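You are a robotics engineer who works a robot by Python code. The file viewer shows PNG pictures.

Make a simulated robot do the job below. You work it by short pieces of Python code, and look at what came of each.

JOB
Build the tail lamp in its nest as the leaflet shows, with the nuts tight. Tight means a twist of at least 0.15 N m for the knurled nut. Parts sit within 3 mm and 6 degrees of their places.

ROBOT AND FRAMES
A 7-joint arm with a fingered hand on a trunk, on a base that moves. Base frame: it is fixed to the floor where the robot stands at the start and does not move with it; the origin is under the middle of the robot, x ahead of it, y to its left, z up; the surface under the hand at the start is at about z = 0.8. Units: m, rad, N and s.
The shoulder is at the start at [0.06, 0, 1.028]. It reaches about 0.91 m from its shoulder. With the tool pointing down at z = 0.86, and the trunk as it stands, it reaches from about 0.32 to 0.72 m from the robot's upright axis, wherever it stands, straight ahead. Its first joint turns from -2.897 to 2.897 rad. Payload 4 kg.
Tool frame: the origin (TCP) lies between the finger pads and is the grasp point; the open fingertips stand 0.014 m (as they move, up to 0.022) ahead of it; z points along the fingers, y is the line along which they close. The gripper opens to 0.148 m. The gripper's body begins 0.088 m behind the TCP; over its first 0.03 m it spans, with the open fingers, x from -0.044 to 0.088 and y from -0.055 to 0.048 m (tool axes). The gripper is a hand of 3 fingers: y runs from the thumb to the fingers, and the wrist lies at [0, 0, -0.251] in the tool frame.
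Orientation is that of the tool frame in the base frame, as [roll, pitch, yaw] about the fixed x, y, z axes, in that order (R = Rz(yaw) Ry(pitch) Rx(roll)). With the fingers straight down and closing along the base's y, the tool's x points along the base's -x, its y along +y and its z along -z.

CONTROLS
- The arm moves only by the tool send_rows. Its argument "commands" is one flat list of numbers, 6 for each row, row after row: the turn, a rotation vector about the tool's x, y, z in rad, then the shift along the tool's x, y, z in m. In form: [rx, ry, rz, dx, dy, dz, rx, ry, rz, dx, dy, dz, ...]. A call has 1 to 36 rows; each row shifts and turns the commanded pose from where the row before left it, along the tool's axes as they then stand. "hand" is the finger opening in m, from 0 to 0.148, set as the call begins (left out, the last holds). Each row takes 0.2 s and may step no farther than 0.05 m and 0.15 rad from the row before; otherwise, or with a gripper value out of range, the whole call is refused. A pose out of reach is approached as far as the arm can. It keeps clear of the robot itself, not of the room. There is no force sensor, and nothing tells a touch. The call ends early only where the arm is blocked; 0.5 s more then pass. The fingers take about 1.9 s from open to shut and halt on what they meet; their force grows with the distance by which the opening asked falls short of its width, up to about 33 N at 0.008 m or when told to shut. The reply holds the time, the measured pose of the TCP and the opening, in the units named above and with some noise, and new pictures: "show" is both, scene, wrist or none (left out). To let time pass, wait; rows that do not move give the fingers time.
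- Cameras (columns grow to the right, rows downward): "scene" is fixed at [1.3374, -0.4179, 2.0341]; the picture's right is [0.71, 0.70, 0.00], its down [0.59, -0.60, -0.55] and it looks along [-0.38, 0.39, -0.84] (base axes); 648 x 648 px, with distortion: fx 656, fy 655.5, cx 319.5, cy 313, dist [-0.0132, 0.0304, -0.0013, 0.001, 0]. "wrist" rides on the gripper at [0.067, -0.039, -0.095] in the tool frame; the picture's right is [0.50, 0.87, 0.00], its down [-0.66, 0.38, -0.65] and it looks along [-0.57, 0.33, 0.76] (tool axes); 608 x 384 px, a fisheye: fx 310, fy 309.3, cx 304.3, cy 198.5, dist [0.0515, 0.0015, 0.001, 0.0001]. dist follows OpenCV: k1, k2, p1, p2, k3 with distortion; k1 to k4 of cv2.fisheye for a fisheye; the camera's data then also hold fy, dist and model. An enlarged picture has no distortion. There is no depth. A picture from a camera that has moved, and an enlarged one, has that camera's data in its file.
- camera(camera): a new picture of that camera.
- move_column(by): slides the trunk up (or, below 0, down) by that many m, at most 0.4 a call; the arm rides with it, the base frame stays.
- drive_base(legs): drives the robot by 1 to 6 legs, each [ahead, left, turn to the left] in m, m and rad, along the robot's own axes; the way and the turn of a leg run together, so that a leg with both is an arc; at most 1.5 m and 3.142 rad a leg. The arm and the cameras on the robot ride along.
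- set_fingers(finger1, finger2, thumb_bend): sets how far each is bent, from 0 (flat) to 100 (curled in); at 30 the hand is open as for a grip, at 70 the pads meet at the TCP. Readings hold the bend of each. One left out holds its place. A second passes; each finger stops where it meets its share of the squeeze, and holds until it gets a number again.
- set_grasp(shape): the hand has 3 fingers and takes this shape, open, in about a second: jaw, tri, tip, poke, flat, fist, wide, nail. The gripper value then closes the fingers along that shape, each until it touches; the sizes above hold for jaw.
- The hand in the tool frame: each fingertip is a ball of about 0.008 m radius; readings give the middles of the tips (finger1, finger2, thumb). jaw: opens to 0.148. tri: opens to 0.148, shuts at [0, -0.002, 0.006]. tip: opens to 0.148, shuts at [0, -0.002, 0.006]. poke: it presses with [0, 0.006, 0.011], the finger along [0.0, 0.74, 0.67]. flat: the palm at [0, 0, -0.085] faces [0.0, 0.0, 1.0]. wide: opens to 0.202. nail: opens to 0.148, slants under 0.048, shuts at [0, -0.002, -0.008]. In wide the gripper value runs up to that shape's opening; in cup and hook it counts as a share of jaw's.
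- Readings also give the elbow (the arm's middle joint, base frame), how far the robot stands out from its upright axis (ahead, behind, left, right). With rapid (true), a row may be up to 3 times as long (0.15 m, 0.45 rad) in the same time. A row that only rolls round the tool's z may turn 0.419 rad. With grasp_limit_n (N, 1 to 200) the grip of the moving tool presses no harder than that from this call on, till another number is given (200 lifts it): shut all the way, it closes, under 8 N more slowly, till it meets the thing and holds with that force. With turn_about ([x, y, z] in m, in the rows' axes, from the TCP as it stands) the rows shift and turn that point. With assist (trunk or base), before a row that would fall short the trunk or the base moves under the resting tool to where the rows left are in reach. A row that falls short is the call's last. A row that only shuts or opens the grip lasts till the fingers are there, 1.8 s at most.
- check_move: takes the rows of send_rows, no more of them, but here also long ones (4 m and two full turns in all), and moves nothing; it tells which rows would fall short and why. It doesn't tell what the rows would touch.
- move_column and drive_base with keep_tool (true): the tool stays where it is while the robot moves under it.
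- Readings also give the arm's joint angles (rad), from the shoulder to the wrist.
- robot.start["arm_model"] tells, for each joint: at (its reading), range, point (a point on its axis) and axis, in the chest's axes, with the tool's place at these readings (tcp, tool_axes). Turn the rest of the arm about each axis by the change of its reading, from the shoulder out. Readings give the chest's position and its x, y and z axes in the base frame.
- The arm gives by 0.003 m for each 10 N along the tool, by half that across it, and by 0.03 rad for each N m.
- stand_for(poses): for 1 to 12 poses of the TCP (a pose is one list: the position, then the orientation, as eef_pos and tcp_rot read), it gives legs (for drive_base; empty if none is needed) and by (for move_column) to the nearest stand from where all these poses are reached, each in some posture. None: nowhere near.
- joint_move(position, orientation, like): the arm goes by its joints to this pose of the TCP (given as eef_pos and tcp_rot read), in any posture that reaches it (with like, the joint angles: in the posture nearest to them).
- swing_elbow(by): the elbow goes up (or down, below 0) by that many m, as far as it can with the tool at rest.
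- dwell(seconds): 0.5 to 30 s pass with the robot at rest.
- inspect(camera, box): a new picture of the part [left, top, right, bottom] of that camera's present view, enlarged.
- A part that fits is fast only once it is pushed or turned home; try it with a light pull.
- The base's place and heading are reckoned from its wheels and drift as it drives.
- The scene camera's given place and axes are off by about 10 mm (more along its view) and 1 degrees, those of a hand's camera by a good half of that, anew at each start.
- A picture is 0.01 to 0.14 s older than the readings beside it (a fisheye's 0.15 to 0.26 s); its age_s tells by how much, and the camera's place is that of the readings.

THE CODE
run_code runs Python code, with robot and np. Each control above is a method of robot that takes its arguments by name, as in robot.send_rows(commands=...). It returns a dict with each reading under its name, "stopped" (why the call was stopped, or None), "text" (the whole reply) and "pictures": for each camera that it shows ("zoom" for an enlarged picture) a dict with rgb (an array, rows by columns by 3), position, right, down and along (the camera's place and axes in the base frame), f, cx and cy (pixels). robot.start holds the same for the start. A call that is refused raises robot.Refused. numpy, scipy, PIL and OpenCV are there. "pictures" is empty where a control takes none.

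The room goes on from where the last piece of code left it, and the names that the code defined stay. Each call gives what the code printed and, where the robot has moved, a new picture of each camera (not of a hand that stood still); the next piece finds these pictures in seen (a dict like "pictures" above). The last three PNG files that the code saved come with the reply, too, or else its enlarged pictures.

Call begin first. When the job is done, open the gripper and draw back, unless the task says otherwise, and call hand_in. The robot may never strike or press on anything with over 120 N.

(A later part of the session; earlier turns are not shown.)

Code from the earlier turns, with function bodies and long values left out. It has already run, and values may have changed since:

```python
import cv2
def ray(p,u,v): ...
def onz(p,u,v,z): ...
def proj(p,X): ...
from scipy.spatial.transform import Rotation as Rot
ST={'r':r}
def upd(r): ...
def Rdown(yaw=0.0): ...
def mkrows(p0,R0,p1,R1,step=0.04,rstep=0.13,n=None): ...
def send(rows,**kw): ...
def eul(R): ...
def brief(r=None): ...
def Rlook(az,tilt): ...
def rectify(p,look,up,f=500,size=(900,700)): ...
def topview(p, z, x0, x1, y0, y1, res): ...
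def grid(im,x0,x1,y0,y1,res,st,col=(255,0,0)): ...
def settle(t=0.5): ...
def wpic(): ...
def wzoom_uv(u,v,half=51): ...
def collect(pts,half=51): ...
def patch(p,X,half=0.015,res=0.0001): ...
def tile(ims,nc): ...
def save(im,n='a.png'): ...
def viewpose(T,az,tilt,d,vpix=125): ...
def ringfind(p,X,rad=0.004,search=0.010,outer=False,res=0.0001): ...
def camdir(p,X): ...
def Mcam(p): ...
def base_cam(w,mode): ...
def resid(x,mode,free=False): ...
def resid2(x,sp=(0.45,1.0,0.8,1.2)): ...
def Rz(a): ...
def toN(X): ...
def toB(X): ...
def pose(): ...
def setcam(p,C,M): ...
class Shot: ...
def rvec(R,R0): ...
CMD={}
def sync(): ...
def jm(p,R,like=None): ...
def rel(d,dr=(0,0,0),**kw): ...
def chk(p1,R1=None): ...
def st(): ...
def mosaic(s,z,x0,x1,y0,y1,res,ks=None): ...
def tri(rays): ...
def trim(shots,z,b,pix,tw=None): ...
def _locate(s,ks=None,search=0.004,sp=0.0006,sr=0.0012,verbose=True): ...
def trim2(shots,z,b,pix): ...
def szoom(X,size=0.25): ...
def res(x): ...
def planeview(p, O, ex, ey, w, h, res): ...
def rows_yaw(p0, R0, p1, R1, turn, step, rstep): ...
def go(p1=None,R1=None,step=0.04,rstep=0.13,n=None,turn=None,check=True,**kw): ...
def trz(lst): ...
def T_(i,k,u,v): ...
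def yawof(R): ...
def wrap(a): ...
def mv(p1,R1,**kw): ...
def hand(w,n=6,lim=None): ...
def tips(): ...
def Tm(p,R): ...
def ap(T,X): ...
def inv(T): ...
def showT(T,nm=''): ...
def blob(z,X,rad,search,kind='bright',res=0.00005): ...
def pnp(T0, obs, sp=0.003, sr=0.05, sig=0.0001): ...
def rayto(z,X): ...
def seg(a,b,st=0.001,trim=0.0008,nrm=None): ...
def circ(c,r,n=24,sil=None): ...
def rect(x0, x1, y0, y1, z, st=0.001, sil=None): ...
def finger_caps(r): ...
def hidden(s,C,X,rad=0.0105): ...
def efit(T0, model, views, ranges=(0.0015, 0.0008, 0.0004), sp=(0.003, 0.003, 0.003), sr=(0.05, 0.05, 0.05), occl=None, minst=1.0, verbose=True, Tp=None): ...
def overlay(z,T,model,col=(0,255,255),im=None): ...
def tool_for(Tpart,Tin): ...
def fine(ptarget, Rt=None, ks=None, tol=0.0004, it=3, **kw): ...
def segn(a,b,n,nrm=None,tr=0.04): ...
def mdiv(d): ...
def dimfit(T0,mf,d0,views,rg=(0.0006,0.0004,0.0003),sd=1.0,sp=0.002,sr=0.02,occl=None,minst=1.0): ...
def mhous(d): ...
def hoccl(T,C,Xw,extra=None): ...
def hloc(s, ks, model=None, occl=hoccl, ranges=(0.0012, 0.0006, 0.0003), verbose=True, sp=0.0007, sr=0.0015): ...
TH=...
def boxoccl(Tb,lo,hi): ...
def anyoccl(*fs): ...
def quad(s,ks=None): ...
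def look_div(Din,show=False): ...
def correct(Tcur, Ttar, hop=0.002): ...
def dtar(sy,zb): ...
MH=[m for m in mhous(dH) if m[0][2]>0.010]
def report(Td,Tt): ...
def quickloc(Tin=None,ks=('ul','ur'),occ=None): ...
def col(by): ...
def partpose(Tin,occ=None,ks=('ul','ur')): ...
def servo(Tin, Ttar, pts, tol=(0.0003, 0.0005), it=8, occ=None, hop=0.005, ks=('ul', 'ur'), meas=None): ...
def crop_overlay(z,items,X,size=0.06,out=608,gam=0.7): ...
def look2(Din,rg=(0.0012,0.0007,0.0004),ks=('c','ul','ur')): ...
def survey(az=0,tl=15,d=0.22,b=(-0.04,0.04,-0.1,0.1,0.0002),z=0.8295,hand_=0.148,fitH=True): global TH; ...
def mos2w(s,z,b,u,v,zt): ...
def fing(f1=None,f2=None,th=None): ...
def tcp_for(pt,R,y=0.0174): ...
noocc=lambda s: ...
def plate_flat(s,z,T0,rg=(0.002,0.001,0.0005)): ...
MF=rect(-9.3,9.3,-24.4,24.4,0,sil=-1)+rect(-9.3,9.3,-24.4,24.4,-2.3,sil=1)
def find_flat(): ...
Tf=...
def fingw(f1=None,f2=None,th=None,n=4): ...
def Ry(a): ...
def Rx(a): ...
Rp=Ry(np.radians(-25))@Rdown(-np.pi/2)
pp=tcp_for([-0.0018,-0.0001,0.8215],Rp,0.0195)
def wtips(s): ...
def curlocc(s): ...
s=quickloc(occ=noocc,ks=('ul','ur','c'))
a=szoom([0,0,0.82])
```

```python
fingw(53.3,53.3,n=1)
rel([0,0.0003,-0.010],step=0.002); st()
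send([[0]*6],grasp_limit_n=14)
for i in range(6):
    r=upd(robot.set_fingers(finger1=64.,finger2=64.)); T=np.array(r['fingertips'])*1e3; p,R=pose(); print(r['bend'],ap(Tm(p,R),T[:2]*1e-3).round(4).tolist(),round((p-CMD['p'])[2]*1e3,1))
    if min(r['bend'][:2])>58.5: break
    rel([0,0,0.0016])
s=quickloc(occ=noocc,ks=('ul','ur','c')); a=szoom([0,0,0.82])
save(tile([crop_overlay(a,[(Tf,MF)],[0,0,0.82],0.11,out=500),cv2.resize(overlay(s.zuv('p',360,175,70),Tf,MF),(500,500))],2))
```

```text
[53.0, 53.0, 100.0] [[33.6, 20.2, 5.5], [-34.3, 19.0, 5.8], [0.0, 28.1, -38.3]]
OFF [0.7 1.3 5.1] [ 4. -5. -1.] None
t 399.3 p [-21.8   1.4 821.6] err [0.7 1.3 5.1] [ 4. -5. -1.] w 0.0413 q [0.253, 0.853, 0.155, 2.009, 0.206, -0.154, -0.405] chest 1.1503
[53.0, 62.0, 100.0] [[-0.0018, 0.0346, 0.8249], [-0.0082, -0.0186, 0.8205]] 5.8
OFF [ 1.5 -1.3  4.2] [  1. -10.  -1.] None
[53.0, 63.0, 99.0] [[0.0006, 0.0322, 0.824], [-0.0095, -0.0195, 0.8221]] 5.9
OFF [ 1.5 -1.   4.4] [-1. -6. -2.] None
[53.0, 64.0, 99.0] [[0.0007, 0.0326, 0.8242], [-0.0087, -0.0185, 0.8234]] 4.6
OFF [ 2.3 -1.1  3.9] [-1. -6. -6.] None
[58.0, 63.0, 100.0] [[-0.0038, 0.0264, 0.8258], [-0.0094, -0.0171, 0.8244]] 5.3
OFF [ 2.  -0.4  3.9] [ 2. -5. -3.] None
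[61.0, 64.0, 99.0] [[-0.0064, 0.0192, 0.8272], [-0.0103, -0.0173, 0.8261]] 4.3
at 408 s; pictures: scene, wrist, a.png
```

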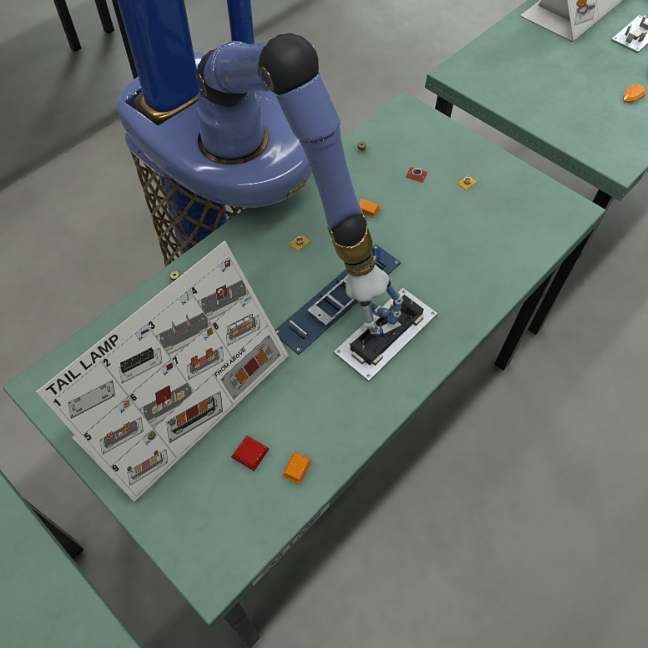

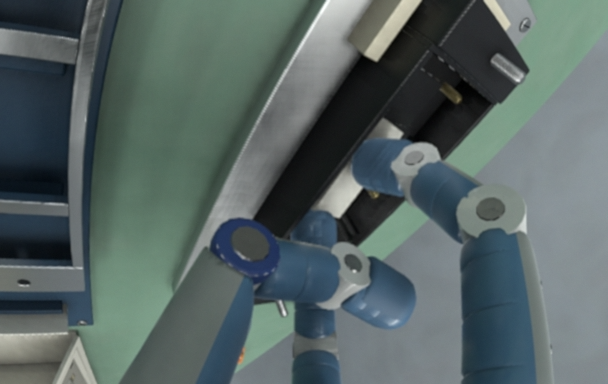

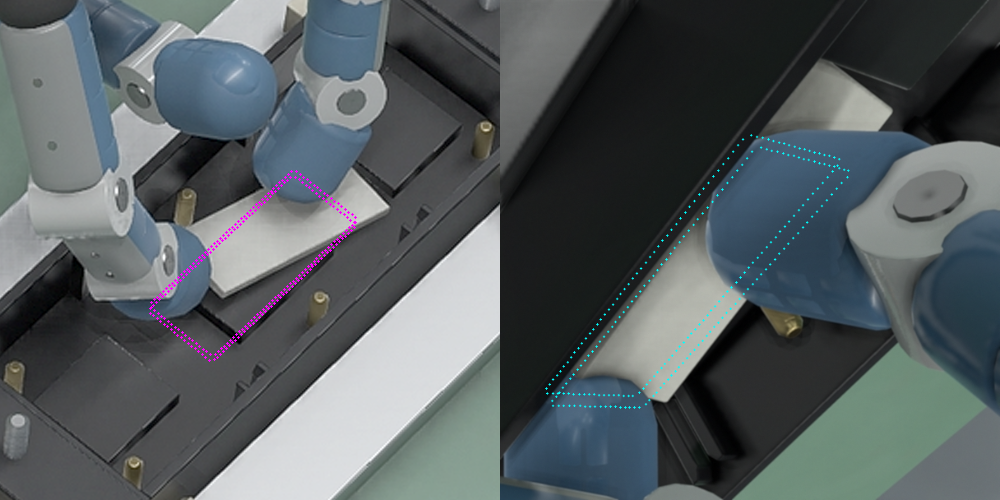

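```python
rel([0,0,0.02],step=0.005); rel([0,0,0.04])
jm([-0.02,0,0.90],Rdown(-np.pi/2),like=[0.0,0.9,0,1.5,0,0.8,-0.05]); st()
send([[0]*6],grasp_limit_n=15); fingw(50,50,0,n=5)
def find_flat():
    s=quickloc(occ=noocc,ks=('ul','ur','c')); z=s.zuv('p',330,140,90)
    b=(-0.022,0.022,-0.04,0.05,0.0002); im=topview(z,0.8166,*b).astype(int)
    m=(im.min(2)>85)&(im.max(2)-im.min(2)<30); m=cv2.morphologyEx(m.astype(np.uint8),cv2.MORPH_OPEN,np.ones((15,15),np.uint8))
    c=max(cv2.findContours(m,cv2.RETR_EXTERNAL,cv2.CHAIN_APPROX_NONE)[0],key=cv2.contourArea); rc=cv2.minAreaRect(c); (u,v)=rc[0]; bp=cv2.boxPoints(rc)
    e=max([bp[1]-bp[0],bp[2]-bp[1]],key=np.linalg.norm); d=np.array([-e[1],-e[0]]); d*=np.sign(d[1])
    Tf=plate_flat(s,z,Tm([b[1]-v*b[4],b[3]-u*b[4],0.8166],Rz(np.arctan2(-d[0],d[1]))),rg=(0.002,0.001,0.0005)); showT(Tf,'plate'); return s,z,Tf
go([-0.008,0,0.846],step=0.015)
s,z,Tf=find_flat(); save(overlay(z,Tf,MF))
```

```text
t 411.7 p [-18.5  -1.  900. ] err [ 1.5 -1.   0. ] [ 1. -1. -1.] w 0.0353 q [0.093, 0.785, 0.0, 1.609, 0.002, 0.744, -0.112] chest 1.1513
[50.0, 50.0, 0.0] [[39.3, 21.9, 6.1], [-38.6, 22.9, 6.1], [-0.1, -110.5, -14.8]]
efit n 132 med 0.021 sd [0.05 0.04 0.09 1.95 1.88 1.59]
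plate p [ -0.13  11.43 816.65] rpy [ -0.08   0.03 -11.23]
at 420 s; pictures: scene, wrist, a.png
```

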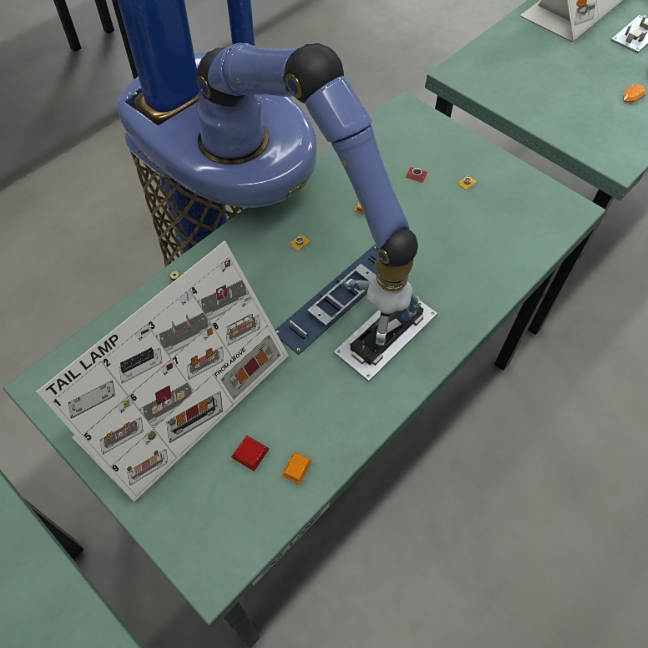

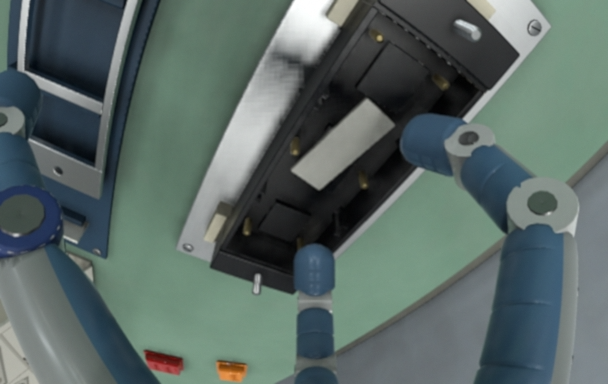

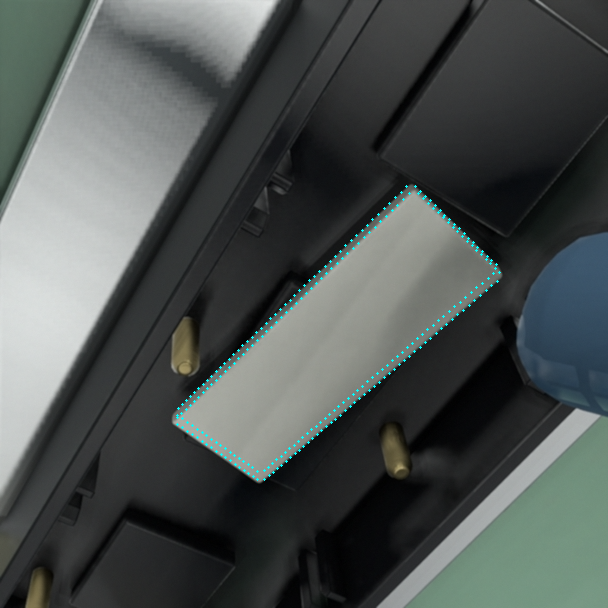

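```python
def yawT(T): return np.arctan2(T[1,0],T[0,0])
def drag_to(Tf,tgt,ya):
    y0=yawT(Tf); dv=np.r_[tgt,0]-Tf[:3,3]; dv[2]=0; da=ya-y0; off=np.clip(-Tf[1,3]*0.55,-0.006,0.006)
    fingw(68,68); Ra=Rdown(-np.pi/2+y0); c0=ap(Tf,[0,off,0]); c0[2]=0.8238
    pa=tcp_for(c0,Ra,0.006); go(pa+[0,0,0.01],Ra); s=quickloc(occ=noocc,ks=('ul','ur','c')); e=pa+[0,0,0.01]-s.p; go(pa+e,step=0.003)
    L=np.linalg.norm(dv); dv=dv*(1.25+0.001/max(L,0.001)); yb=y0+da*1.25+np.sign(da)*0.01; Rb=Rdown(-np.pi/2+yb); c1=Tf[:3,3]+dv+Rz(yb)@[0,off,0]; c1[2]=0.8238
    go(tcp_for(c1,Rb,0.006)+e,Rb,step=0.002,rstep=0.04); rel([0,0,0.012],step=0.004); rel([0,0,0.006]); fingw(50,50)
for i in range(4):
    if np.linalg.norm(Tf[:2,3]-TH[:2,3])<0.0008 and abs(np.degrees(yawT(Tf))+22)<1.5: break
    drag_to(Tf,TH[:2,3],np.radians(-22)); s,z,Tf=find_flat()
save(cv2.resize(overlay(z,Tf,MF),(400,400)))
```

```text
[68.0, 68.0, 0.0] [[9.4, 5.9, 5.8], [-11.5, 5.6, 6.1], [-0.1, -110.5, -14.8]]
[50.0, 50.0, 0.0] [[39.5, 22.1, 5.3], [-38.9, 23.5, 5.6], [-0.1, -110.5, -14.8]]
efit n 132 med 0.026 sd [0.03 0.05 0.09 1.93 1.97 1.27]
plate p [ -0.7    4.59 816.7 ] rpy [ -0.11  -0.01 -12.47]
[68.0, 68.0, 0.0] [[9.7, 6.0, 5.6], [-10.5, 6.5, 6.1], [-0.1, -110.5, -14.8]]
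[50.0, 50.0, 0.0] [[38.8, 23.3, 6.4], [-38.6, 22.6, 6.7], [-0.1, -110.5, -14.8]]
efit n 132 med 0.043 sd [0.03 0.06 0.09 1.97 1.97 1.47]
plate p [ -0.65   1.32 816.74] rpy [ -0.08  -0.04 -13.09]
[68.0, 68.0, 0.0] [[9.8, 5.8, 6.1], [-9.4, 6.1, 5.8], [-0.1, -110.5, -14.8]]
[50.0, 50.0, 0.0] [[38.5, 22.4, 6.2], [-39.0, 21.3, 6.3], [-0.1, -110.5, -14.8]]
efit n 132 med 0.044 sd [0.03 0.06 0.09 1.96 1.97 1.48]
plate p [  1.06   4.08 816.76] rpy [ -0.08  -0.05 -12.99]
[68.0, 68.0, 0.0] [[10.4, 6.5, 5.8], [-10.3, 6.0, 5.5], [-0.1, -110.5, -14.8]]
[50.0, 50.0, 0.0] [[39.0, 23.0, 6.6], [-39.2, 21.9, 6.1], [-0.1, -110.5, -14.8]]
efit n 132 med 0.024 sd [0.03 0.05 0.09 1.92 1.96 1.31]
plate p [  2.18   4.71 816.68] rpy [ -0.12   0.   -13.63]
at 468 s; pictures: scene, wrist, a.png
```

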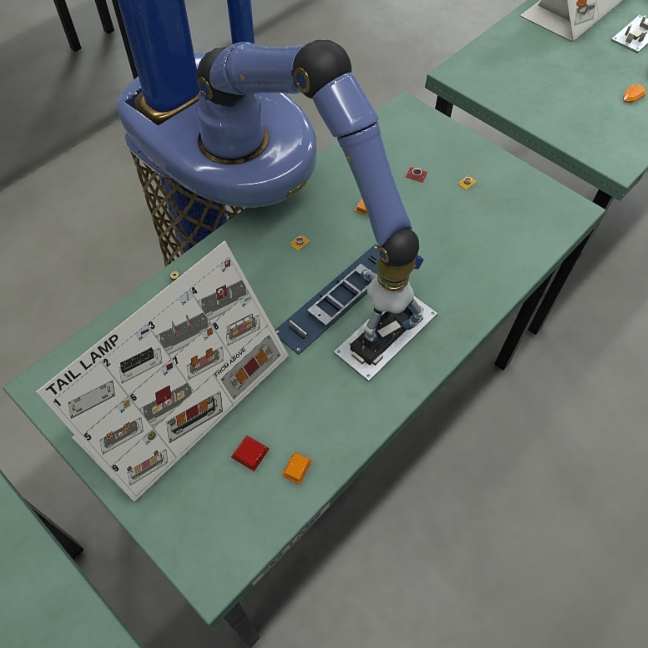

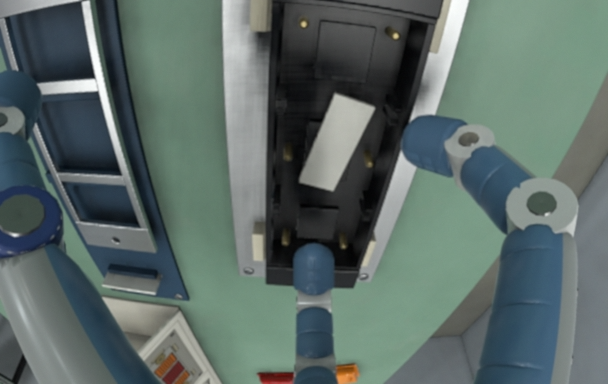

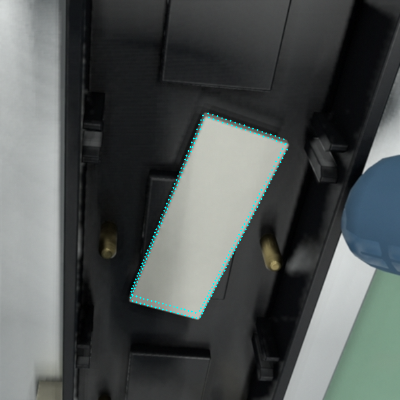

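```python
def drag_t(Tf,tgt):
    y0=yawT(Tf); dv=np.r_[tgt,0]-Tf[:3,3]; dv[2]=0
    fingw(68,68); Ra=Rdown(-np.pi/2+y0); c0=ap(Tf,[0,-0.001,0]); c0[2]=0.8238
    pa=tcp_for(c0,Ra,0.006); go(pa+[0,0,0.01],Ra); s=quickloc(occ=noocc,ks=('ul','ur','c')); e=pa+[0,0,0.01]-s.p; go(pa+e,step=0.003)
    L=np.linalg.norm(dv); rel(dv*(1.2+0.0012/L),step=0.002); rel([0,0,0.012],step=0.004); rel([0,0,0.006]); fingw(50,50)
for i in range(3):
    if np.linalg.norm(Tf[:2,3]-TH[:2,3])<0.001: break
    drag_t(Tf,TH[:2,3]); s,z,Tf=find_flat()
def couple(Tf,ya,extra=3):
    y0=yawT(Tf); T=fingw(57.6,57.6); hx=(T[0,0]-T[1,0])/2e3; yy=T[:2,1].mean()*1e-3
    a0=np.arcsin(0.0195/hx); a1=np.arcsin(0.0168/hx); c=np.r_[TH[:2,3],0.8215]
    Ra=Rdown(-np.pi/2+y0+a0); pa=tcp_for(c,Ra,yy); go(pa+[0,0,0.016],Ra); s=quickloc(occ=noocc,ks=('ul','ur','c')); e=pa+[0,0,0.016]-s.p; print(ap(Tm(pa,Ra),T[:2]*1e-3))
    go(pa+e,step=0.003); st(); Rb=Rdown(-np.pi/2+ya+a1-np.radians(extra)); go(tcp_for(c,Rb,yy)+e,Rb,rstep=0.04); st()
    Rb=Rz(0.06)@Rb; go(tcp_for(c,Rb,yy)+e,Rb); rel([0,0,0.015],step=0.004); rel([0,0,0.008]); fingw(50,50)
couple(Tf,np.radians(-22),extra=1); s,z,Tf=find_flat()
save(cv2.resize(overlay(z,Tf,MF),(400,400)))
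```

```text
[68.0, 68.0, 0.0] [[11.2, 5.8, 5.7], [-10.6, 6.3, 6.7], [-0.1, -110.5, -14.8]]
[50.0, 50.0, 0.0] [[38.6, 22.2, 5.9], [-39.0, 23.4, 6.5], [-0.1, -110.5, -14.8]]
efit n 132 med 0.017 sd [0.03 0.05 0.09 1.91 1.91 1.43]
plate p [  0.36   0.7  816.69] rpy [ -0.12   0.01 -13.5 ]
[68.0, 68.0, 0.0] [[10.3, 6.5, 5.4], [-9.9, 6.2, 5.6], [-0.1, -110.5, -14.8]]
[50.0, 50.0, 0.0] [[39.4, 22.0, 6.3], [-38.9, 21.2, 6.1], [-0.1, -110.5, -14.8]]
efit n 132 med 0.017 sd [0.03 0.05 0.09 1.93 1.92 1.41]
plate p [  0.06   0.49 816.7 ] rpy [ -0.11  -0.01 -13.57]
[68.0, 68.0, 0.0] [[10.0, 5.3, 5.8], [-10.8, 5.9, 5.9], [-0.1, -110.5, -14.8]]
[50.0, 50.0, 0.0] [[39.2, 21.9, 5.7], [-39.4, 21.9, 5.8], [-0.1, -110.5, -14.8]]
efit n 132 med 0.018 sd [0.03 0.05 0.09 1.93 1.92 1.42]
plate p [  0.82  -0.19 816.69] rpy [ -0.11  -0.   -13.88]
[57.0, 57.0, 0.0] [[27.9, 16.3, 6.2], [-28.0, 16.1, 5.9], [-0.1, -110.5, -14.8]]
[[-0.0135657   0.02364102  0.8213    ]
 [ 0.01451701 -0.02469335  0.8216    ]]
t 506.3 p [-13.3 -10.4 831.2] err [ 0.5 -0.1  2.6] [-4. -7.  0.] w 0.1173 q [0.185, 0.948, 0.112, 1.56, -0.161, 0.635, -0.538] chest 1.152
t 508.4 p [-16.1  -6.2 828.2] err [-0.5 -0.2 -0.4] [-0.  1.  5.] w 0.1168 q [0.136, 0.949, 0.051, 1.562, -0.072, 0.632, -0.316] chest 1.1513
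[50.0, 50.0, 0.0] [[38.7, 21.5, 6.3], [-37.7, 21.4, 6.3], [-0.1, -110.5, -14.8]]
efit n 121 med 0.021 sd [0.06 0.06 0.09 1.91 1.8  1.88]
plate p [  0.79  -0.45 816.6 ] rpy [ -0.02   0.05 -21.43]
at 513 s; pictures: scene, wrist, a.png
```

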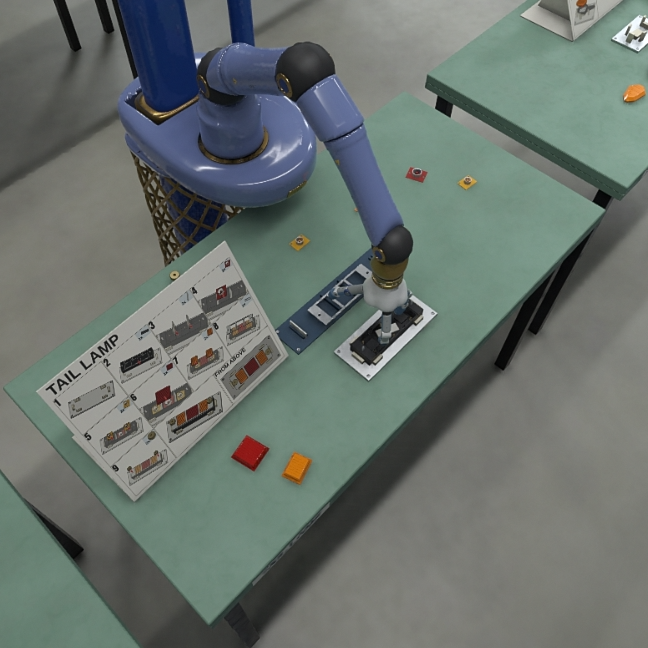

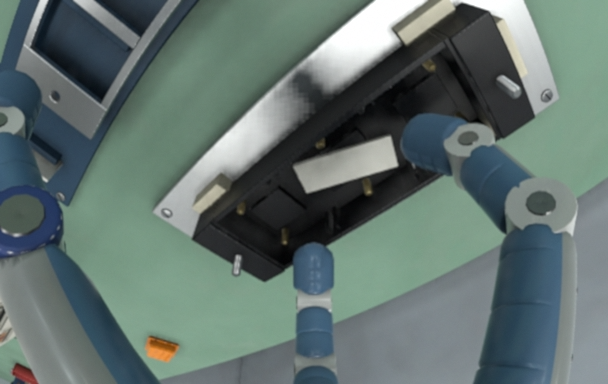

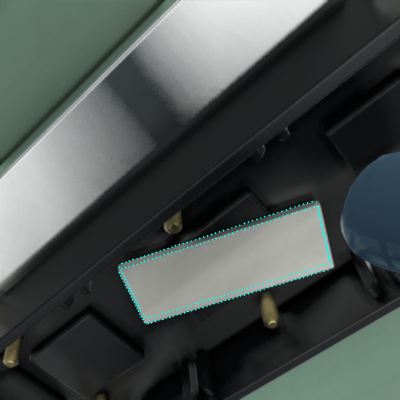

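```python
T=fingw(53.6,53.6,n=2); Ra=Rdown(-np.pi/2+yawT(Tf)); mid=T[:2].mean(0)*1e-3
c=np.r_[0.0007,-0.00045,0.8207]; pa=c-Ra@np.array([mid[0],mid[1]-0.0005,0.006])
go(pa+[0,0,0.016],Ra)
for i in range(2):
    s=quickloc(occ=noocc,ks=('ul','ur','c')); e=pa+[0,0,0.016 if i==0 else 0.008]-s.p; print(e*1e3)
    rel(e+[0,0,-0.008 if i==0 else -0.005],step=0.003); st()
for i in range(2):
    s=quickloc(occ=noocc,ks=('ul','ur','c')); print(wtips(s)[:2].round(1).tolist()); rel([0,0,-0.0016]); st()
s=quickloc(occ=noocc,ks=('ul','ur','c')); print(wtips(s)[:2].round(1).tolist())
save(tile([crop_overlay(szoom([0,0,0.82]),[],[0,0,0.82],0.11,out=450),cv2.resize(s.zuv('p',350,190,75)['rgb'],(450,450))],2))
```

```text
[53.0, 52.0, 0.0] [[34.2, 20.2, 5.3], [-34.9, 19.8, 5.7], [-0.1, -110.5, -14.8]]
[-0.6705021   0.2347635   1.10662431]
t 518.0 p [-18.2   7.5 835.1] err [-0.2  0.2 -0.7] [-1.  1.  4.] w 0.1221 q [0.014, 0.927, -0.087, 1.583, 0.119, 0.637, 0.188] chest 1.1513
[0.40426605 0.1487639  0.39625299]
t 519.3 p [-18.    7.2 830.6] err [-0.4 -0.2 -0.6] [ 1. -1.  3.] w 0.1212 q [0.016, 0.937, -0.086, 1.58, 0.119, 0.63, 0.187] chest 1.1513
[[13.9, 31.1, 824.7], [-12.3, -32.7, 824.4]]
t 520.5 p [-18.5   7.6 830.2] err [-0.9  0.2  0.6] [ 1. -2.  3.] w 0.1219 q [0.017, 0.937, -0.084, 1.583, 0.12, 0.625, 0.185] chest 1.1513
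[[11.4, 31.7, 823.3], [-12.7, -32.6, 823.0]]
t 521.7 p [-18.9   7.6 829.7] err [-1.3  0.2  1.7] [ 5. -4.  5.] w 0.1208 q [0.021, 0.941, -0.082, 1.58, 0.12, 0.621, 0.182] chest 1.1513
[[12.9, 31.4, 823.1], [-13.0, -32.8, 822.1]]
at 522 s; pictures: scene, wrist, a.png
```

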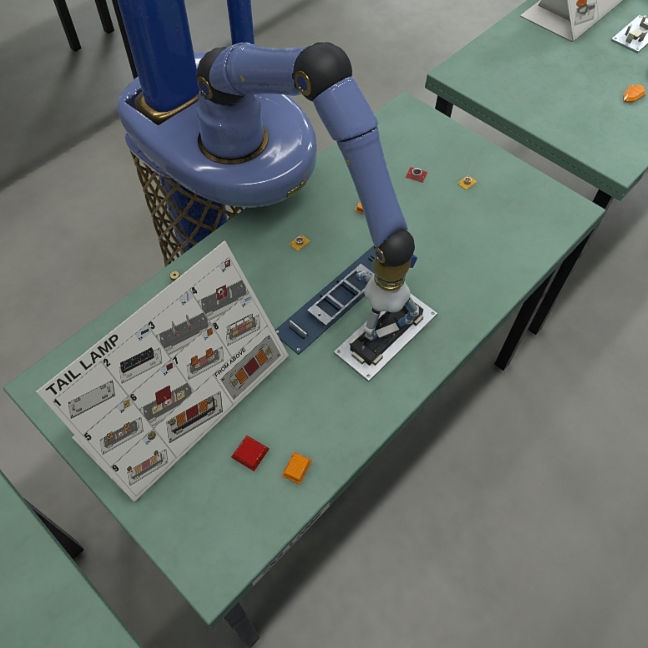

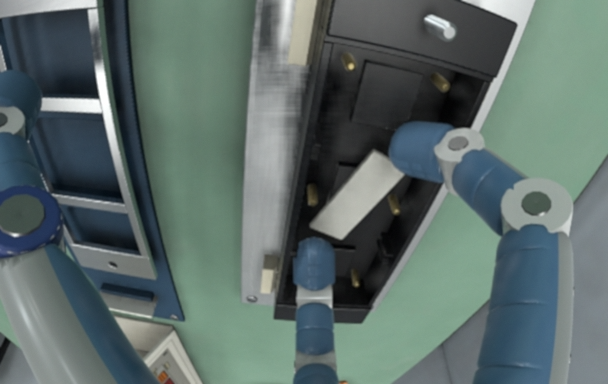

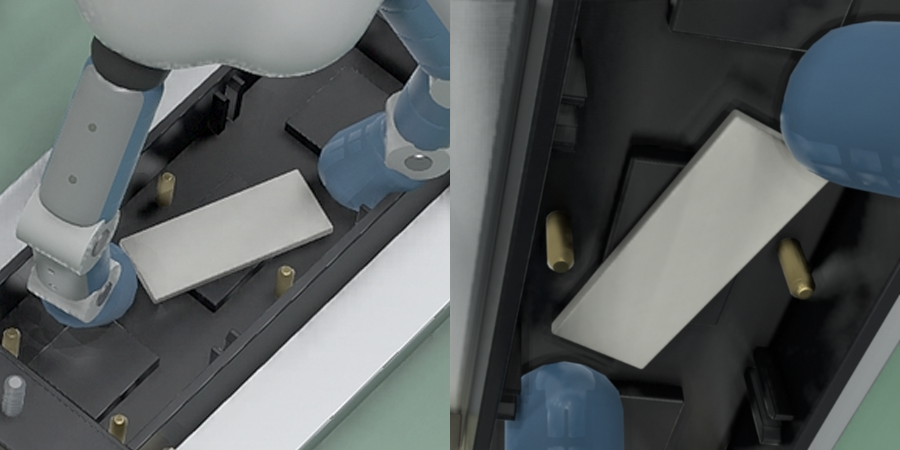

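```python
rel([0,0,0.004]); T=fingw(54.6,54.6,n=1); T=fingw(54.6,54.6,n=1)
rel([-0.0003,0,-0.004],step=0.002); st()
for i in range(2):
    s=quickloc(occ=noocc,ks=('ul','ur','c')); print(wtips(s)[:2].round(1).tolist()); 
    if i==0: rel([0,0,-0.0013]); st()
save(tile([crop_overlay(szoom([0,0,0.82]),[],[0,0,0.82],0.11,out=450),cv2.resize(s.zuv('p',350,190,75)['rgb'],(450,450))],2))
```

```text
[54.0, 54.0, 0.0] [[32.2, 18.7, 6.0], [-33.0, 19.2, 5.7], [-0.1, -110.5, -14.8]]
[54.0, 54.0, 0.0] [[32.2, 18.7, 6.0], [-33.0, 19.2, 5.7], [-0.1, -110.5, -14.8]]
t 526.8 p [-18.1   7.1 828.2] err [-0.2 -0.3  0.2] [2. 1. 4.] w 0.1198 q [0.016, 0.942, -0.086, 1.58, 0.12, 0.623, 0.187] chest 1.1513
[[10.9, 30.2, 822.5], [-12.4, -30.8, 822.1]]
t 528.0 p [-19.    7.2 827.7] err [-1.1 -0.2  1. ] [ 2. -1.  4.] w 0.1205 q [0.017, 0.941, -0.084, 1.583, 0.12, 0.62, 0.185] chest 1.1511
[[9.9, 29.7, 821.9], [-12.1, -30.2, 822.2]]
at 528 s; pictures: scene, wrist, a.png
```

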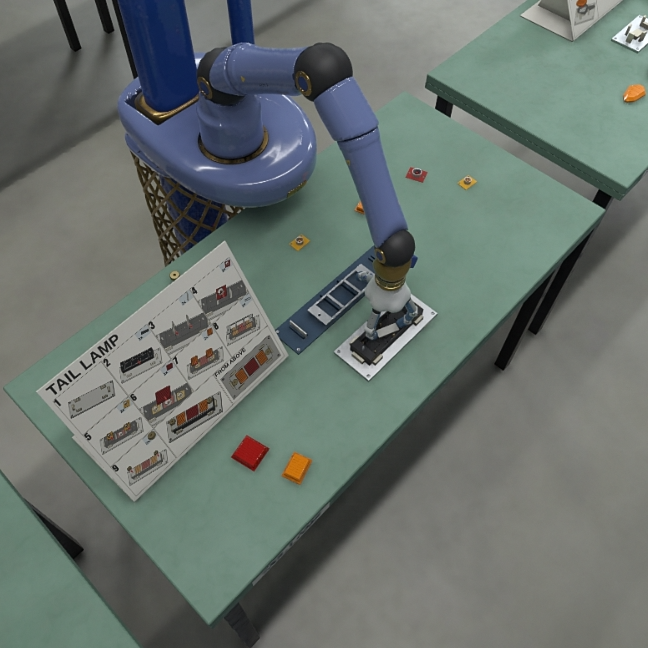

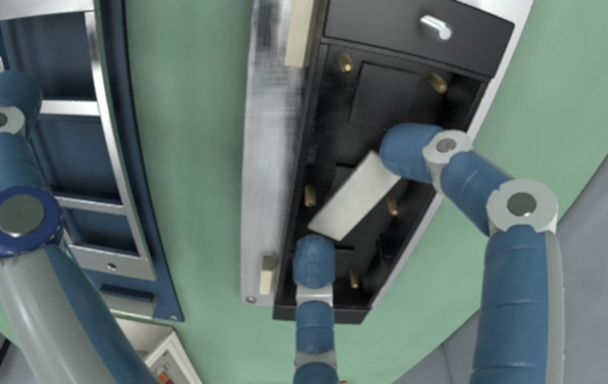

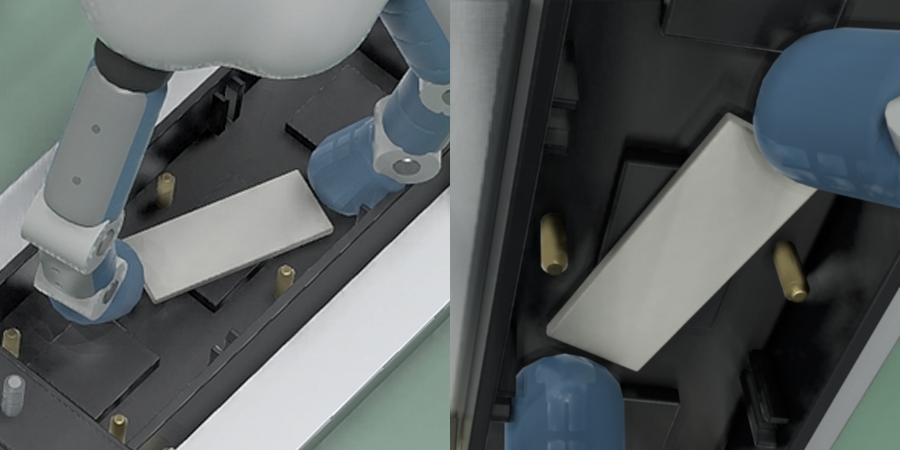

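```python
send([[0]*6],grasp_limit_n=14)
def sq(b=58.):
    r=upd(robot.set_fingers(finger1=b,finger2=b)); T=np.array(r['fingertips'])*1e3; p,R=pose(); print(r['bend'],T[:2].round(1).tolist(),round((p-CMD['p'])[2]*1e3,1))
sq(57.)
for i in range(3): rel([0,0,0.0013]); sq(57.5)
rel([0,0,0.004],step=0.0015); tips()
s=quickloc(occ=noocc,ks=('ul','ur','c')); print(wtips(s)[:2].round(1).tolist())
save(tile([crop_overlay(szoom([0,0,0.82]),[(Tf,MF)],[0,0,0.82],0.11,out=450),cv2.resize(overlay(s.zuv('p',350,190,75),Tf,MF),(450,450))],2))
```

```text
[55.0, 58.0, 0.0] [[30.7, 18.0, 4.8], [-26.8, 17.0, 4.7]] 1.6
[57.0, 57.0, 0.0] [[26.9, 16.1, 6.5], [-27.8, 16.3, 6.2]] 0.3
[57.0, 57.0, 0.0] [[26.9, 16.1, 6.5], [-27.8, 16.3, 6.2]] 0.2
[57.0, 57.0, 0.0] [[26.9, 16.1, 6.5], [-27.8, 16.3, 6.2]] 0.8
w 0.1169 [57.0, 57.0, 0.0] r [ 31.3  32.2 110.5] z [  6.5   6.2 -14.8]
[[7.6, 26.8, 827.3], [-12.0, -24.2, 827.6]]
at 536 s; pictures: scene, wrist, a.png
```

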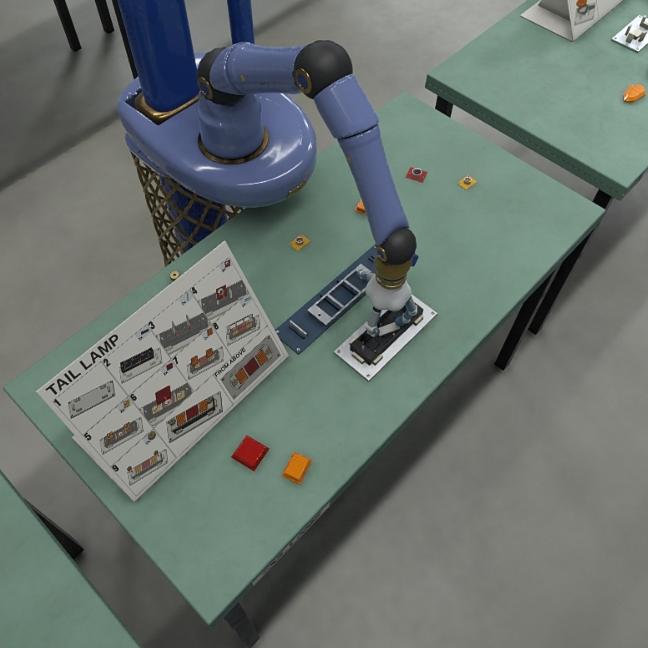

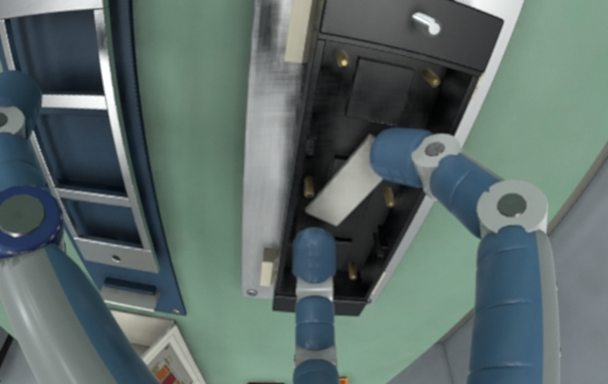

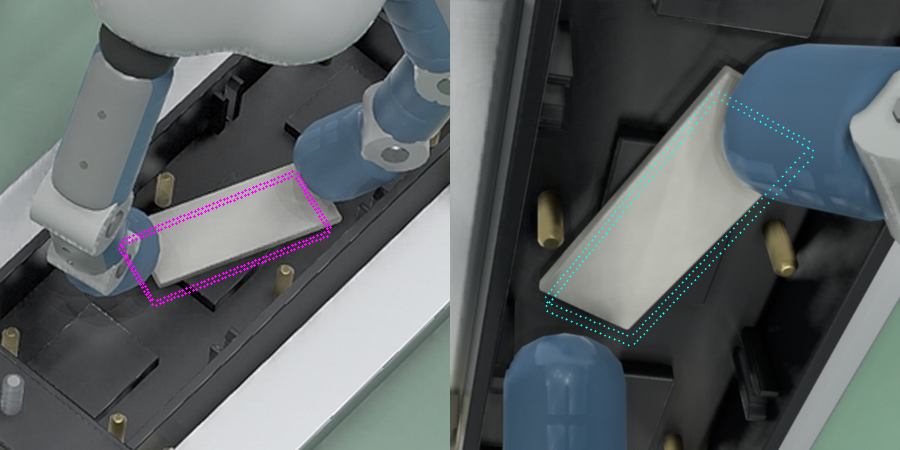

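```python
rel([0,0,0.016]); go(CMD['p'],Rdown(-np.pi/2)); send([[0]*6],grasp_limit_n=15); fingw(50,50); s,z,Tf=find_flat()
def twist(Tf,ya,lag=11):
    y0=yawT(Tf); da=ya-y0; T=fingw(66.5,66.5); yy=T[:2,1].mean()*1e-3; c0=Tf[:3,3].copy(); c0[1]=c0[1]*0.5; c0[2]=0.8232
    Ra=Rdown(-np.pi/2+y0); pa=tcp_for(c0,Ra,yy); go(pa+[0,0,0.01],Ra); s=quickloc(occ=noocc,ks=('ul','ur','c')); e=pa+[0,0,0.01]-s.p; er=rvec(Ra,s.R); er[2]=0; Re=Rot.from_rotvec(er).as_matrix()
    go(pa+e,Re@Ra,step=0.003); tot=da+np.sign(da)*np.radians(lag); n=int(abs(tot)/0.1)+1
    for k in range(1,n+1): Rb=Rdown(-np.pi/2+y0+tot*k/n); go(tcp_for(c0,Rb,yy)+e,Re@Rb,rstep=0.06,check=False)
    rel([0,0,0.012],step=0.004); rel([0,0,0.007]); go(CMD['p'],Rdown(-np.pi/2)); fingw(50,50)
for i in range(3):
    if abs(np.degrees(yawT(Tf)))<2.5: break
    twist(Tf,0,lag=9); s,z,Tf=find_flat()
for i in range(3):
    if np.linalg.norm(Tf[:2,3]-[0.0005,-0.0012])<0.001: break
    drag_t(Tf,[0.0005,-0.0012]); s,z,Tf=find_flat()
save(cv2.resize(overlay(z,Tf,MF),(300,300)))
```

```text
[50.0, 50.0, 0.0] [[38.6, 21.8, 6.1], [-38.3, 22.1, 6.3], [-0.1, -110.5, -14.8]]
efit n 132 med 0.044 sd [0.06 0.05 0.09 1.91 1.83 1.87]
plate p [  0.07   4.01 816.63] rpy [ -0.08   0.1  -23.42]
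[66.0, 66.0, 0.0] [[14.0, 8.4, 5.7], [-13.2, 7.7, 6.2], [-0.1, -110.5, -14.8]]
[50.0, 50.0, 0.0] [[37.8, 21.4, 6.3], [-39.1, 22.4, 6.4], [-0.1, -110.5, -14.8]]
efit n 132 med 0.017 sd [0.05 0.05 0.09 1.94 1.86 1.7 ]
plate p [  0.07   3.98 816.67] rpy [ -0.07  -0.   -22.41]
[66.0, 66.0, 0.0] [[13.4, 7.8, 5.9], [-13.9, 8.1, 5.3], [-0.1, -110.5, -14.8]]
[50.0, 50.0, 0.0] [[38.5, 22.2, 6.0], [-38.6, 22.3, 6.1], [-0.1, -110.5, -14.8]]
efit n 132 med 0.037 sd [0.05 0.05 0.09 1.93 1.86 1.72]
plate p [ -0.54   4.07 816.64] rpy [ -0.09   0.06 -21.44]
[66.0, 66.0, 0.0] [[13.0, 8.1, 5.6], [-13.6, 7.5, 5.8], [-0.1, -110.5, -14.8]]
[50.0, 50.0, 0.0] [[38.0, 21.6, 5.9], [-38.8, 21.4, 5.1], [-0.1, -110.5, -14.8]]
efit n 132 med 0.019 sd [0.05 0.05 0.09 1.94 1.86 1.68]
plate p [ -0.52   4.54 816.67] rpy [ -0.07  -0.   -20.89]
[68.0, 68.0, 0.0] [[9.8, 5.6, 6.0], [-9.6, 6.1, 5.7], [-0.1, -110.5, -14.8]]
[50.0, 50.0, 0.0] [[37.4, 22.0, 5.7], [-38.7, 22.4, 6.0], [-0.1, -110.5, -14.8]]
efit n 132 med 0.020 sd [0.03 0.05 0.09 1.93 1.94 1.36]
plate p [ -2.92   0.48 816.71] rpy [ -0.12  -0.02 -19.02]
[68.0, 68.0, 0.0] [[9.7, 6.1, 5.8], [-10.4, 6.1, 6.4], [-0.1, -110.5, -14.8]]
[50.0, 50.0, 0.0] [[39.5, 23.0, 6.2], [-38.5, 22.1, 5.9], [-0.1, -110.5, -14.8]]
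efit n 132 med 0.016 sd [0.03 0.06 0.09 1.92 1.92 1.4 ]
plate p [ -0.3   -1.32 816.71] rpy [ -0.13  -0.01 -19.63]
at 611 s; pictures: scene, wrist, a.png
```

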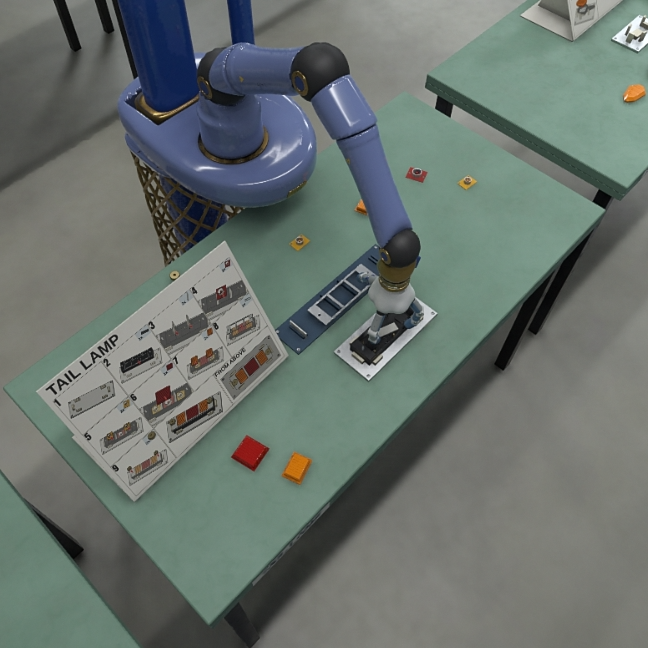

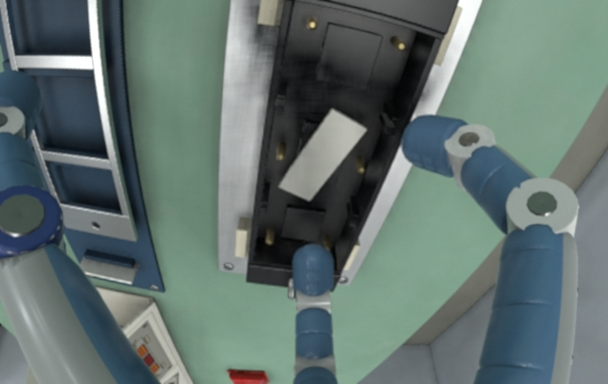

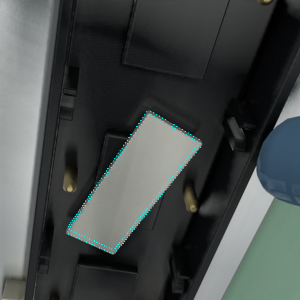

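```python
def twist(Tf,ya,lag=6,bend=61.):
    y0=yawT(Tf); da=ya-y0; T=fingw(bend,bend); yy=T[:2,1].mean()*1e-3; c0=Tf[:3,3].copy(); c0[2]=0.8232
    Ra=Rdown(-np.pi/2+y0); pa=tcp_for(c0,Ra,yy); go(pa+[0,0,0.01],Ra); s=quickloc(occ=noocc,ks=('ul','ur','c')); e=pa+[0,0,0.01]-s.p; er=rvec(Ra,s.R); er[2]=0; Re=Rot.from_rotvec(er).as_matrix()
    go(pa+e,Re@Ra,step=0.003); tot=da+np.sign(da)*np.radians(lag); n=int(abs(tot)/0.1)+1
    for k in range(1,n+1): Rb=Rdown(-np.pi/2+y0+tot*k/n); go(tcp_for(c0,Rb,yy)+e,Re@Rb,rstep=0.06,check=False)
    rel([0,0,0.012],step=0.004); rel([0,0,0.007]); go(CMD['p'],Rdown(-np.pi/2)); fingw(50,50)
for i in range(3):
    if abs(np.degrees(yawT(Tf)))<2.5: break
    twist(Tf,0,lag=4); s,z,Tf=find_flat()
for i in range(2):
    if np.linalg.norm(Tf[:2,3]-[0.0005,-0.0012])<0.0012: break
    drag_t(Tf,[0.0005,-0.0012]); s,z,Tf=find_flat()
save(cv2.resize(overlay(z,Tf,MF),(300,300)))
```

```text
[61.0, 61.0, 0.0] [[20.9, 11.9, 6.3], [-21.5, 11.5, 5.9], [-0.1, -110.5, -14.8]]
[50.0, 50.0, 0.0] [[37.9, 21.0, 6.4], [-39.4, 21.7, 5.8], [-0.1, -110.5, -14.8]]
efit n 132 med 0.035 sd [0.04 0.05 0.09 1.95 1.9  1.56]
plate p [ -5.98   0.6  816.74] rpy [-0.09 -0.06 -6.52]
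[61.0, 61.0, 0.0] [[21.5, 12.9, 5.7], [-21.5, 12.0, 6.4], [-0.1, -110.5, -14.8]]
[50.0, 50.0, 0.0] [[39.0, 21.7, 6.1], [-38.0, 21.9, 6.4], [-0.1, -110.5, -14.8]]
efit n 132 med 0.021 sd [0.05 0.05 0.09 1.85 1.87 1.54]
plate p [ -5.89   0.   816.69] rpy [-0.16  0.03 -4.62]
[61.0, 61.0, 0.0] [[21.0, 11.7, 6.5], [-20.7, 12.8, 6.0], [-0.1, -110.5, -14.8]]
[50.0, 50.0, 0.0] [[38.9, 21.3, 5.8], [-38.6, 23.2, 5.5], [-0.1, -110.5, -14.8]]
efit n 132 med 0.026 sd [0.04 0.06 0.09 1.78 1.87 1.51]
plate p [ -5.61   0.08 816.67] rpy [-0.18  0.06 -3.42]
[68.0, 68.0, 0.0] [[10.4, 6.1, 6.0], [-10.1, 6.3, 5.3], [-0.1, -110.5, -14.8]]
[50.0, 50.0, 0.0] [[39.3, 22.0, 6.1], [-39.3, 22.5, 5.9], [-0.1, -110.5, -14.8]]
efit n 132 med 0.033 sd [0.03 0.05 0.09 1.87 1.93 1.39]
plate p [ -1.78  -1.21 816.77] rpy [-0.15 -0.03 -3.1 ]
[68.0, 68.0, 0.0] [[11.7, 6.2, 6.4], [-10.9, 5.6, 6.2], [-0.1, -110.5, -14.8]]
[50.0, 50.0, 0.0] [[38.2, 21.6, 6.5], [-38.0, 23.0, 5.4], [-0.1, -110.5, -14.8]]
efit n 132 med 0.022 sd [0.04 0.06 0.09 1.89 1.92 1.4 ]
plate p [ -0.19  -2.32 816.71] rpy [-0.15  0.   -2.88]
at 666 s; pictures: scene, wrist, a.png
```

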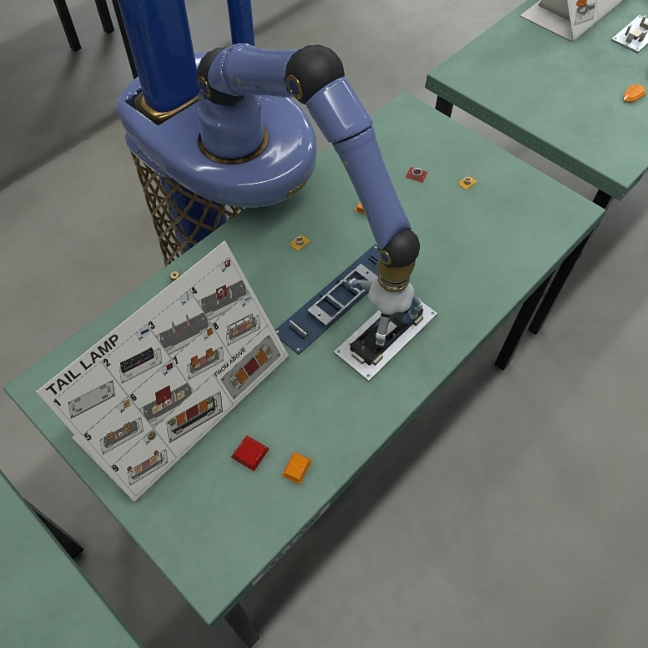

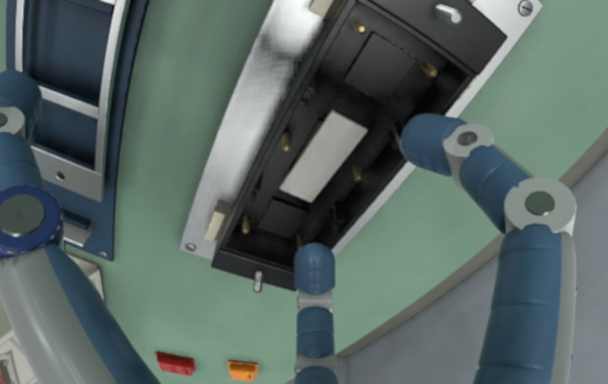

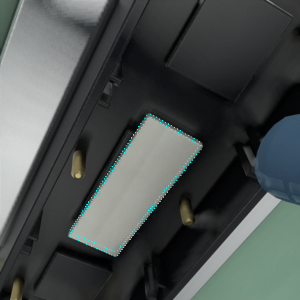

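```python
rel([0,0,0.03]); T=fingw(69.4,69.4,44.5,n=5)
Rf=Rx(np.radians(-2))@Rdown(np.radians(-2)); mid=T[:2].mean(0)*1e-3; mid[2]=0.006
cA=ap(Tf,[0,0.0244+0.002,0]); cA[2]=0.8212; pa=cA-Rf@mid; print(cA)
mv(pa+[0,0,0.03],Rf); go(pa+[0,0,0.012],step=0.01)
s=quickloc(occ=noocc,ks=('ul','ur','c')); e=pa+[0,0,0.012]-s.p; print(e*1e3); rel(e+[0,0,-0.007],step=0.003)
s=quickloc(occ=noocc,ks=('ul','ur','c')); e=pa+[0,0,0.005]-s.p; print(e*1e3); rel(e+[0,0,-0.005],step=0.0015); st()
def two(size=0.11,uv=(300,170,85),out=450):
    s=quickloc(occ=noocc,ks=('ul','ur')); print(wtips(s).round(1).tolist(),ST['r']['bend'])
    return [crop_overlay(szoom([0,0,0.82]),[],[0,0,0.825],size,out=out),cv2.resize(s.zuv('p',*uv)['rgb'],(out,out),interpolation=cv2.INTER_AREA)]
save(tile(two(),2))
```

```text
[69.0, 69.0, 45.0] [[8.8, 4.9, 6.1], [-8.9, 4.6, 5.8], [-0.2, -55.8, 5.6]]
[0.00113249 0.02405042 0.8212    ]
[-0.03926482 -0.22259644  1.45593798]
[0.0086294  0.37163695 0.40794033]
t 675.9 p [ -0.   19.1 829.5] err [-0.9 -0.5  0.3] [-1. -3.  2.] w 0.0468 q [0.241, 0.998, 0.311, 1.501, -0.461, 0.712, -1.267] chest 1.1509
[[-7.6, 24.9, 822.3], [8.3, 23.3, 823.2], [-1.3, -36.5, 825.6]] [69.0, 69.0, 45.0]
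at 676 s; pictures: scene, wrist, a.png
```

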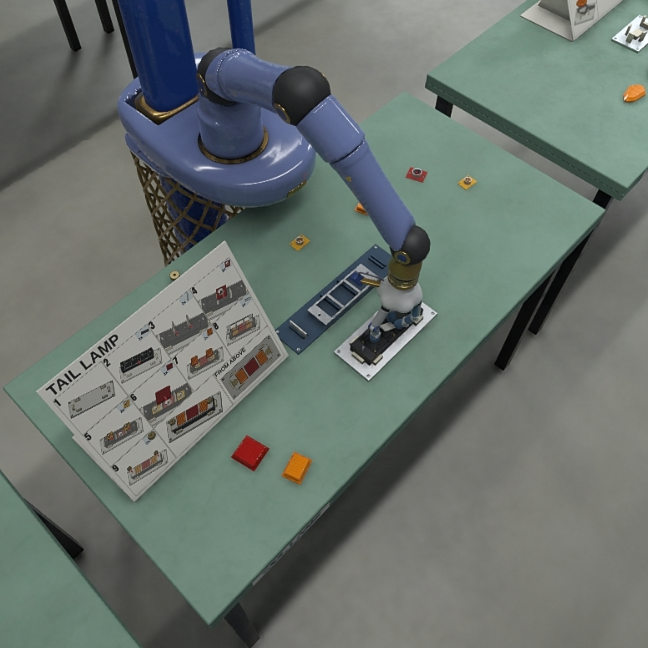

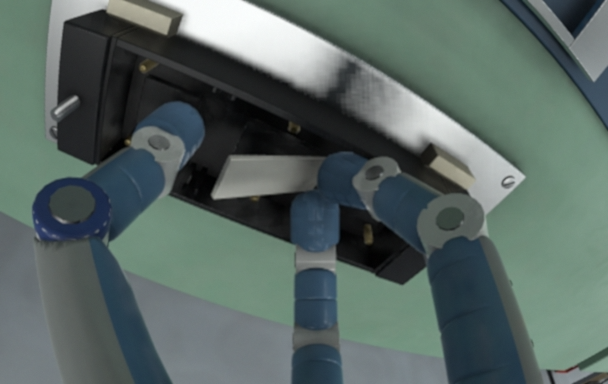

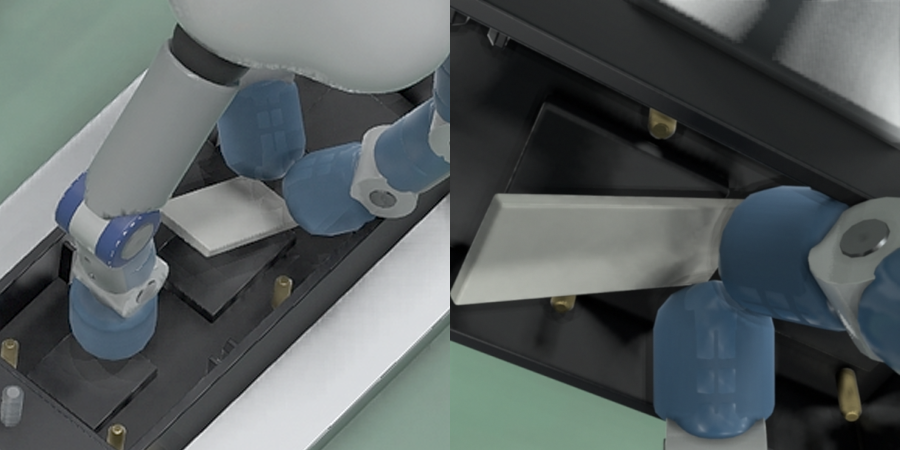

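```python
def onx(z,u,v,x): o,d=ray(z,u,v); return o+d*(x-o[0])/d[0]
s=quickloc(occ=noocc,ks=('ul','ur')); print(onx(s.w,231,156,-0.0108)*1e3,onx(s.w,213,197,0.008)*1e3)
rel([0.0005,0,-0.0013]); st()
ims=[]
for bt in [49,53,56,59]:
    upd(robot.set_fingers(thumb_bend=float(bt))); settle()
    if bt in (53,59): ims+=two(out=380)
save(tile(ims,4))
```

```text
[-10.8        -17.76360712 840.24429168] [  8.         -17.78925306 840.78977219]
t 677.3 p [ -0.2  19.1 829.6] err [-1.6 -0.5  1.7] [-1. -2.  0.] w 0.0463 q [0.241, 0.998, 0.311, 1.503, -0.461, 0.712, -1.267] chest 1.1508
[[-7.2, 25.2, 822.2], [9.8, 23.5, 822.8], [0.4, -20.0, 823.6]] [69.0, 69.0, 53.0]
[[-7.5, 23.0, 823.5], [9.0, 23.4, 820.7], [-0.5, -9.2, 823.4]] [70.0, 69.0, 59.0]
at 685 s; pictures: scene, wrist, a.png
```

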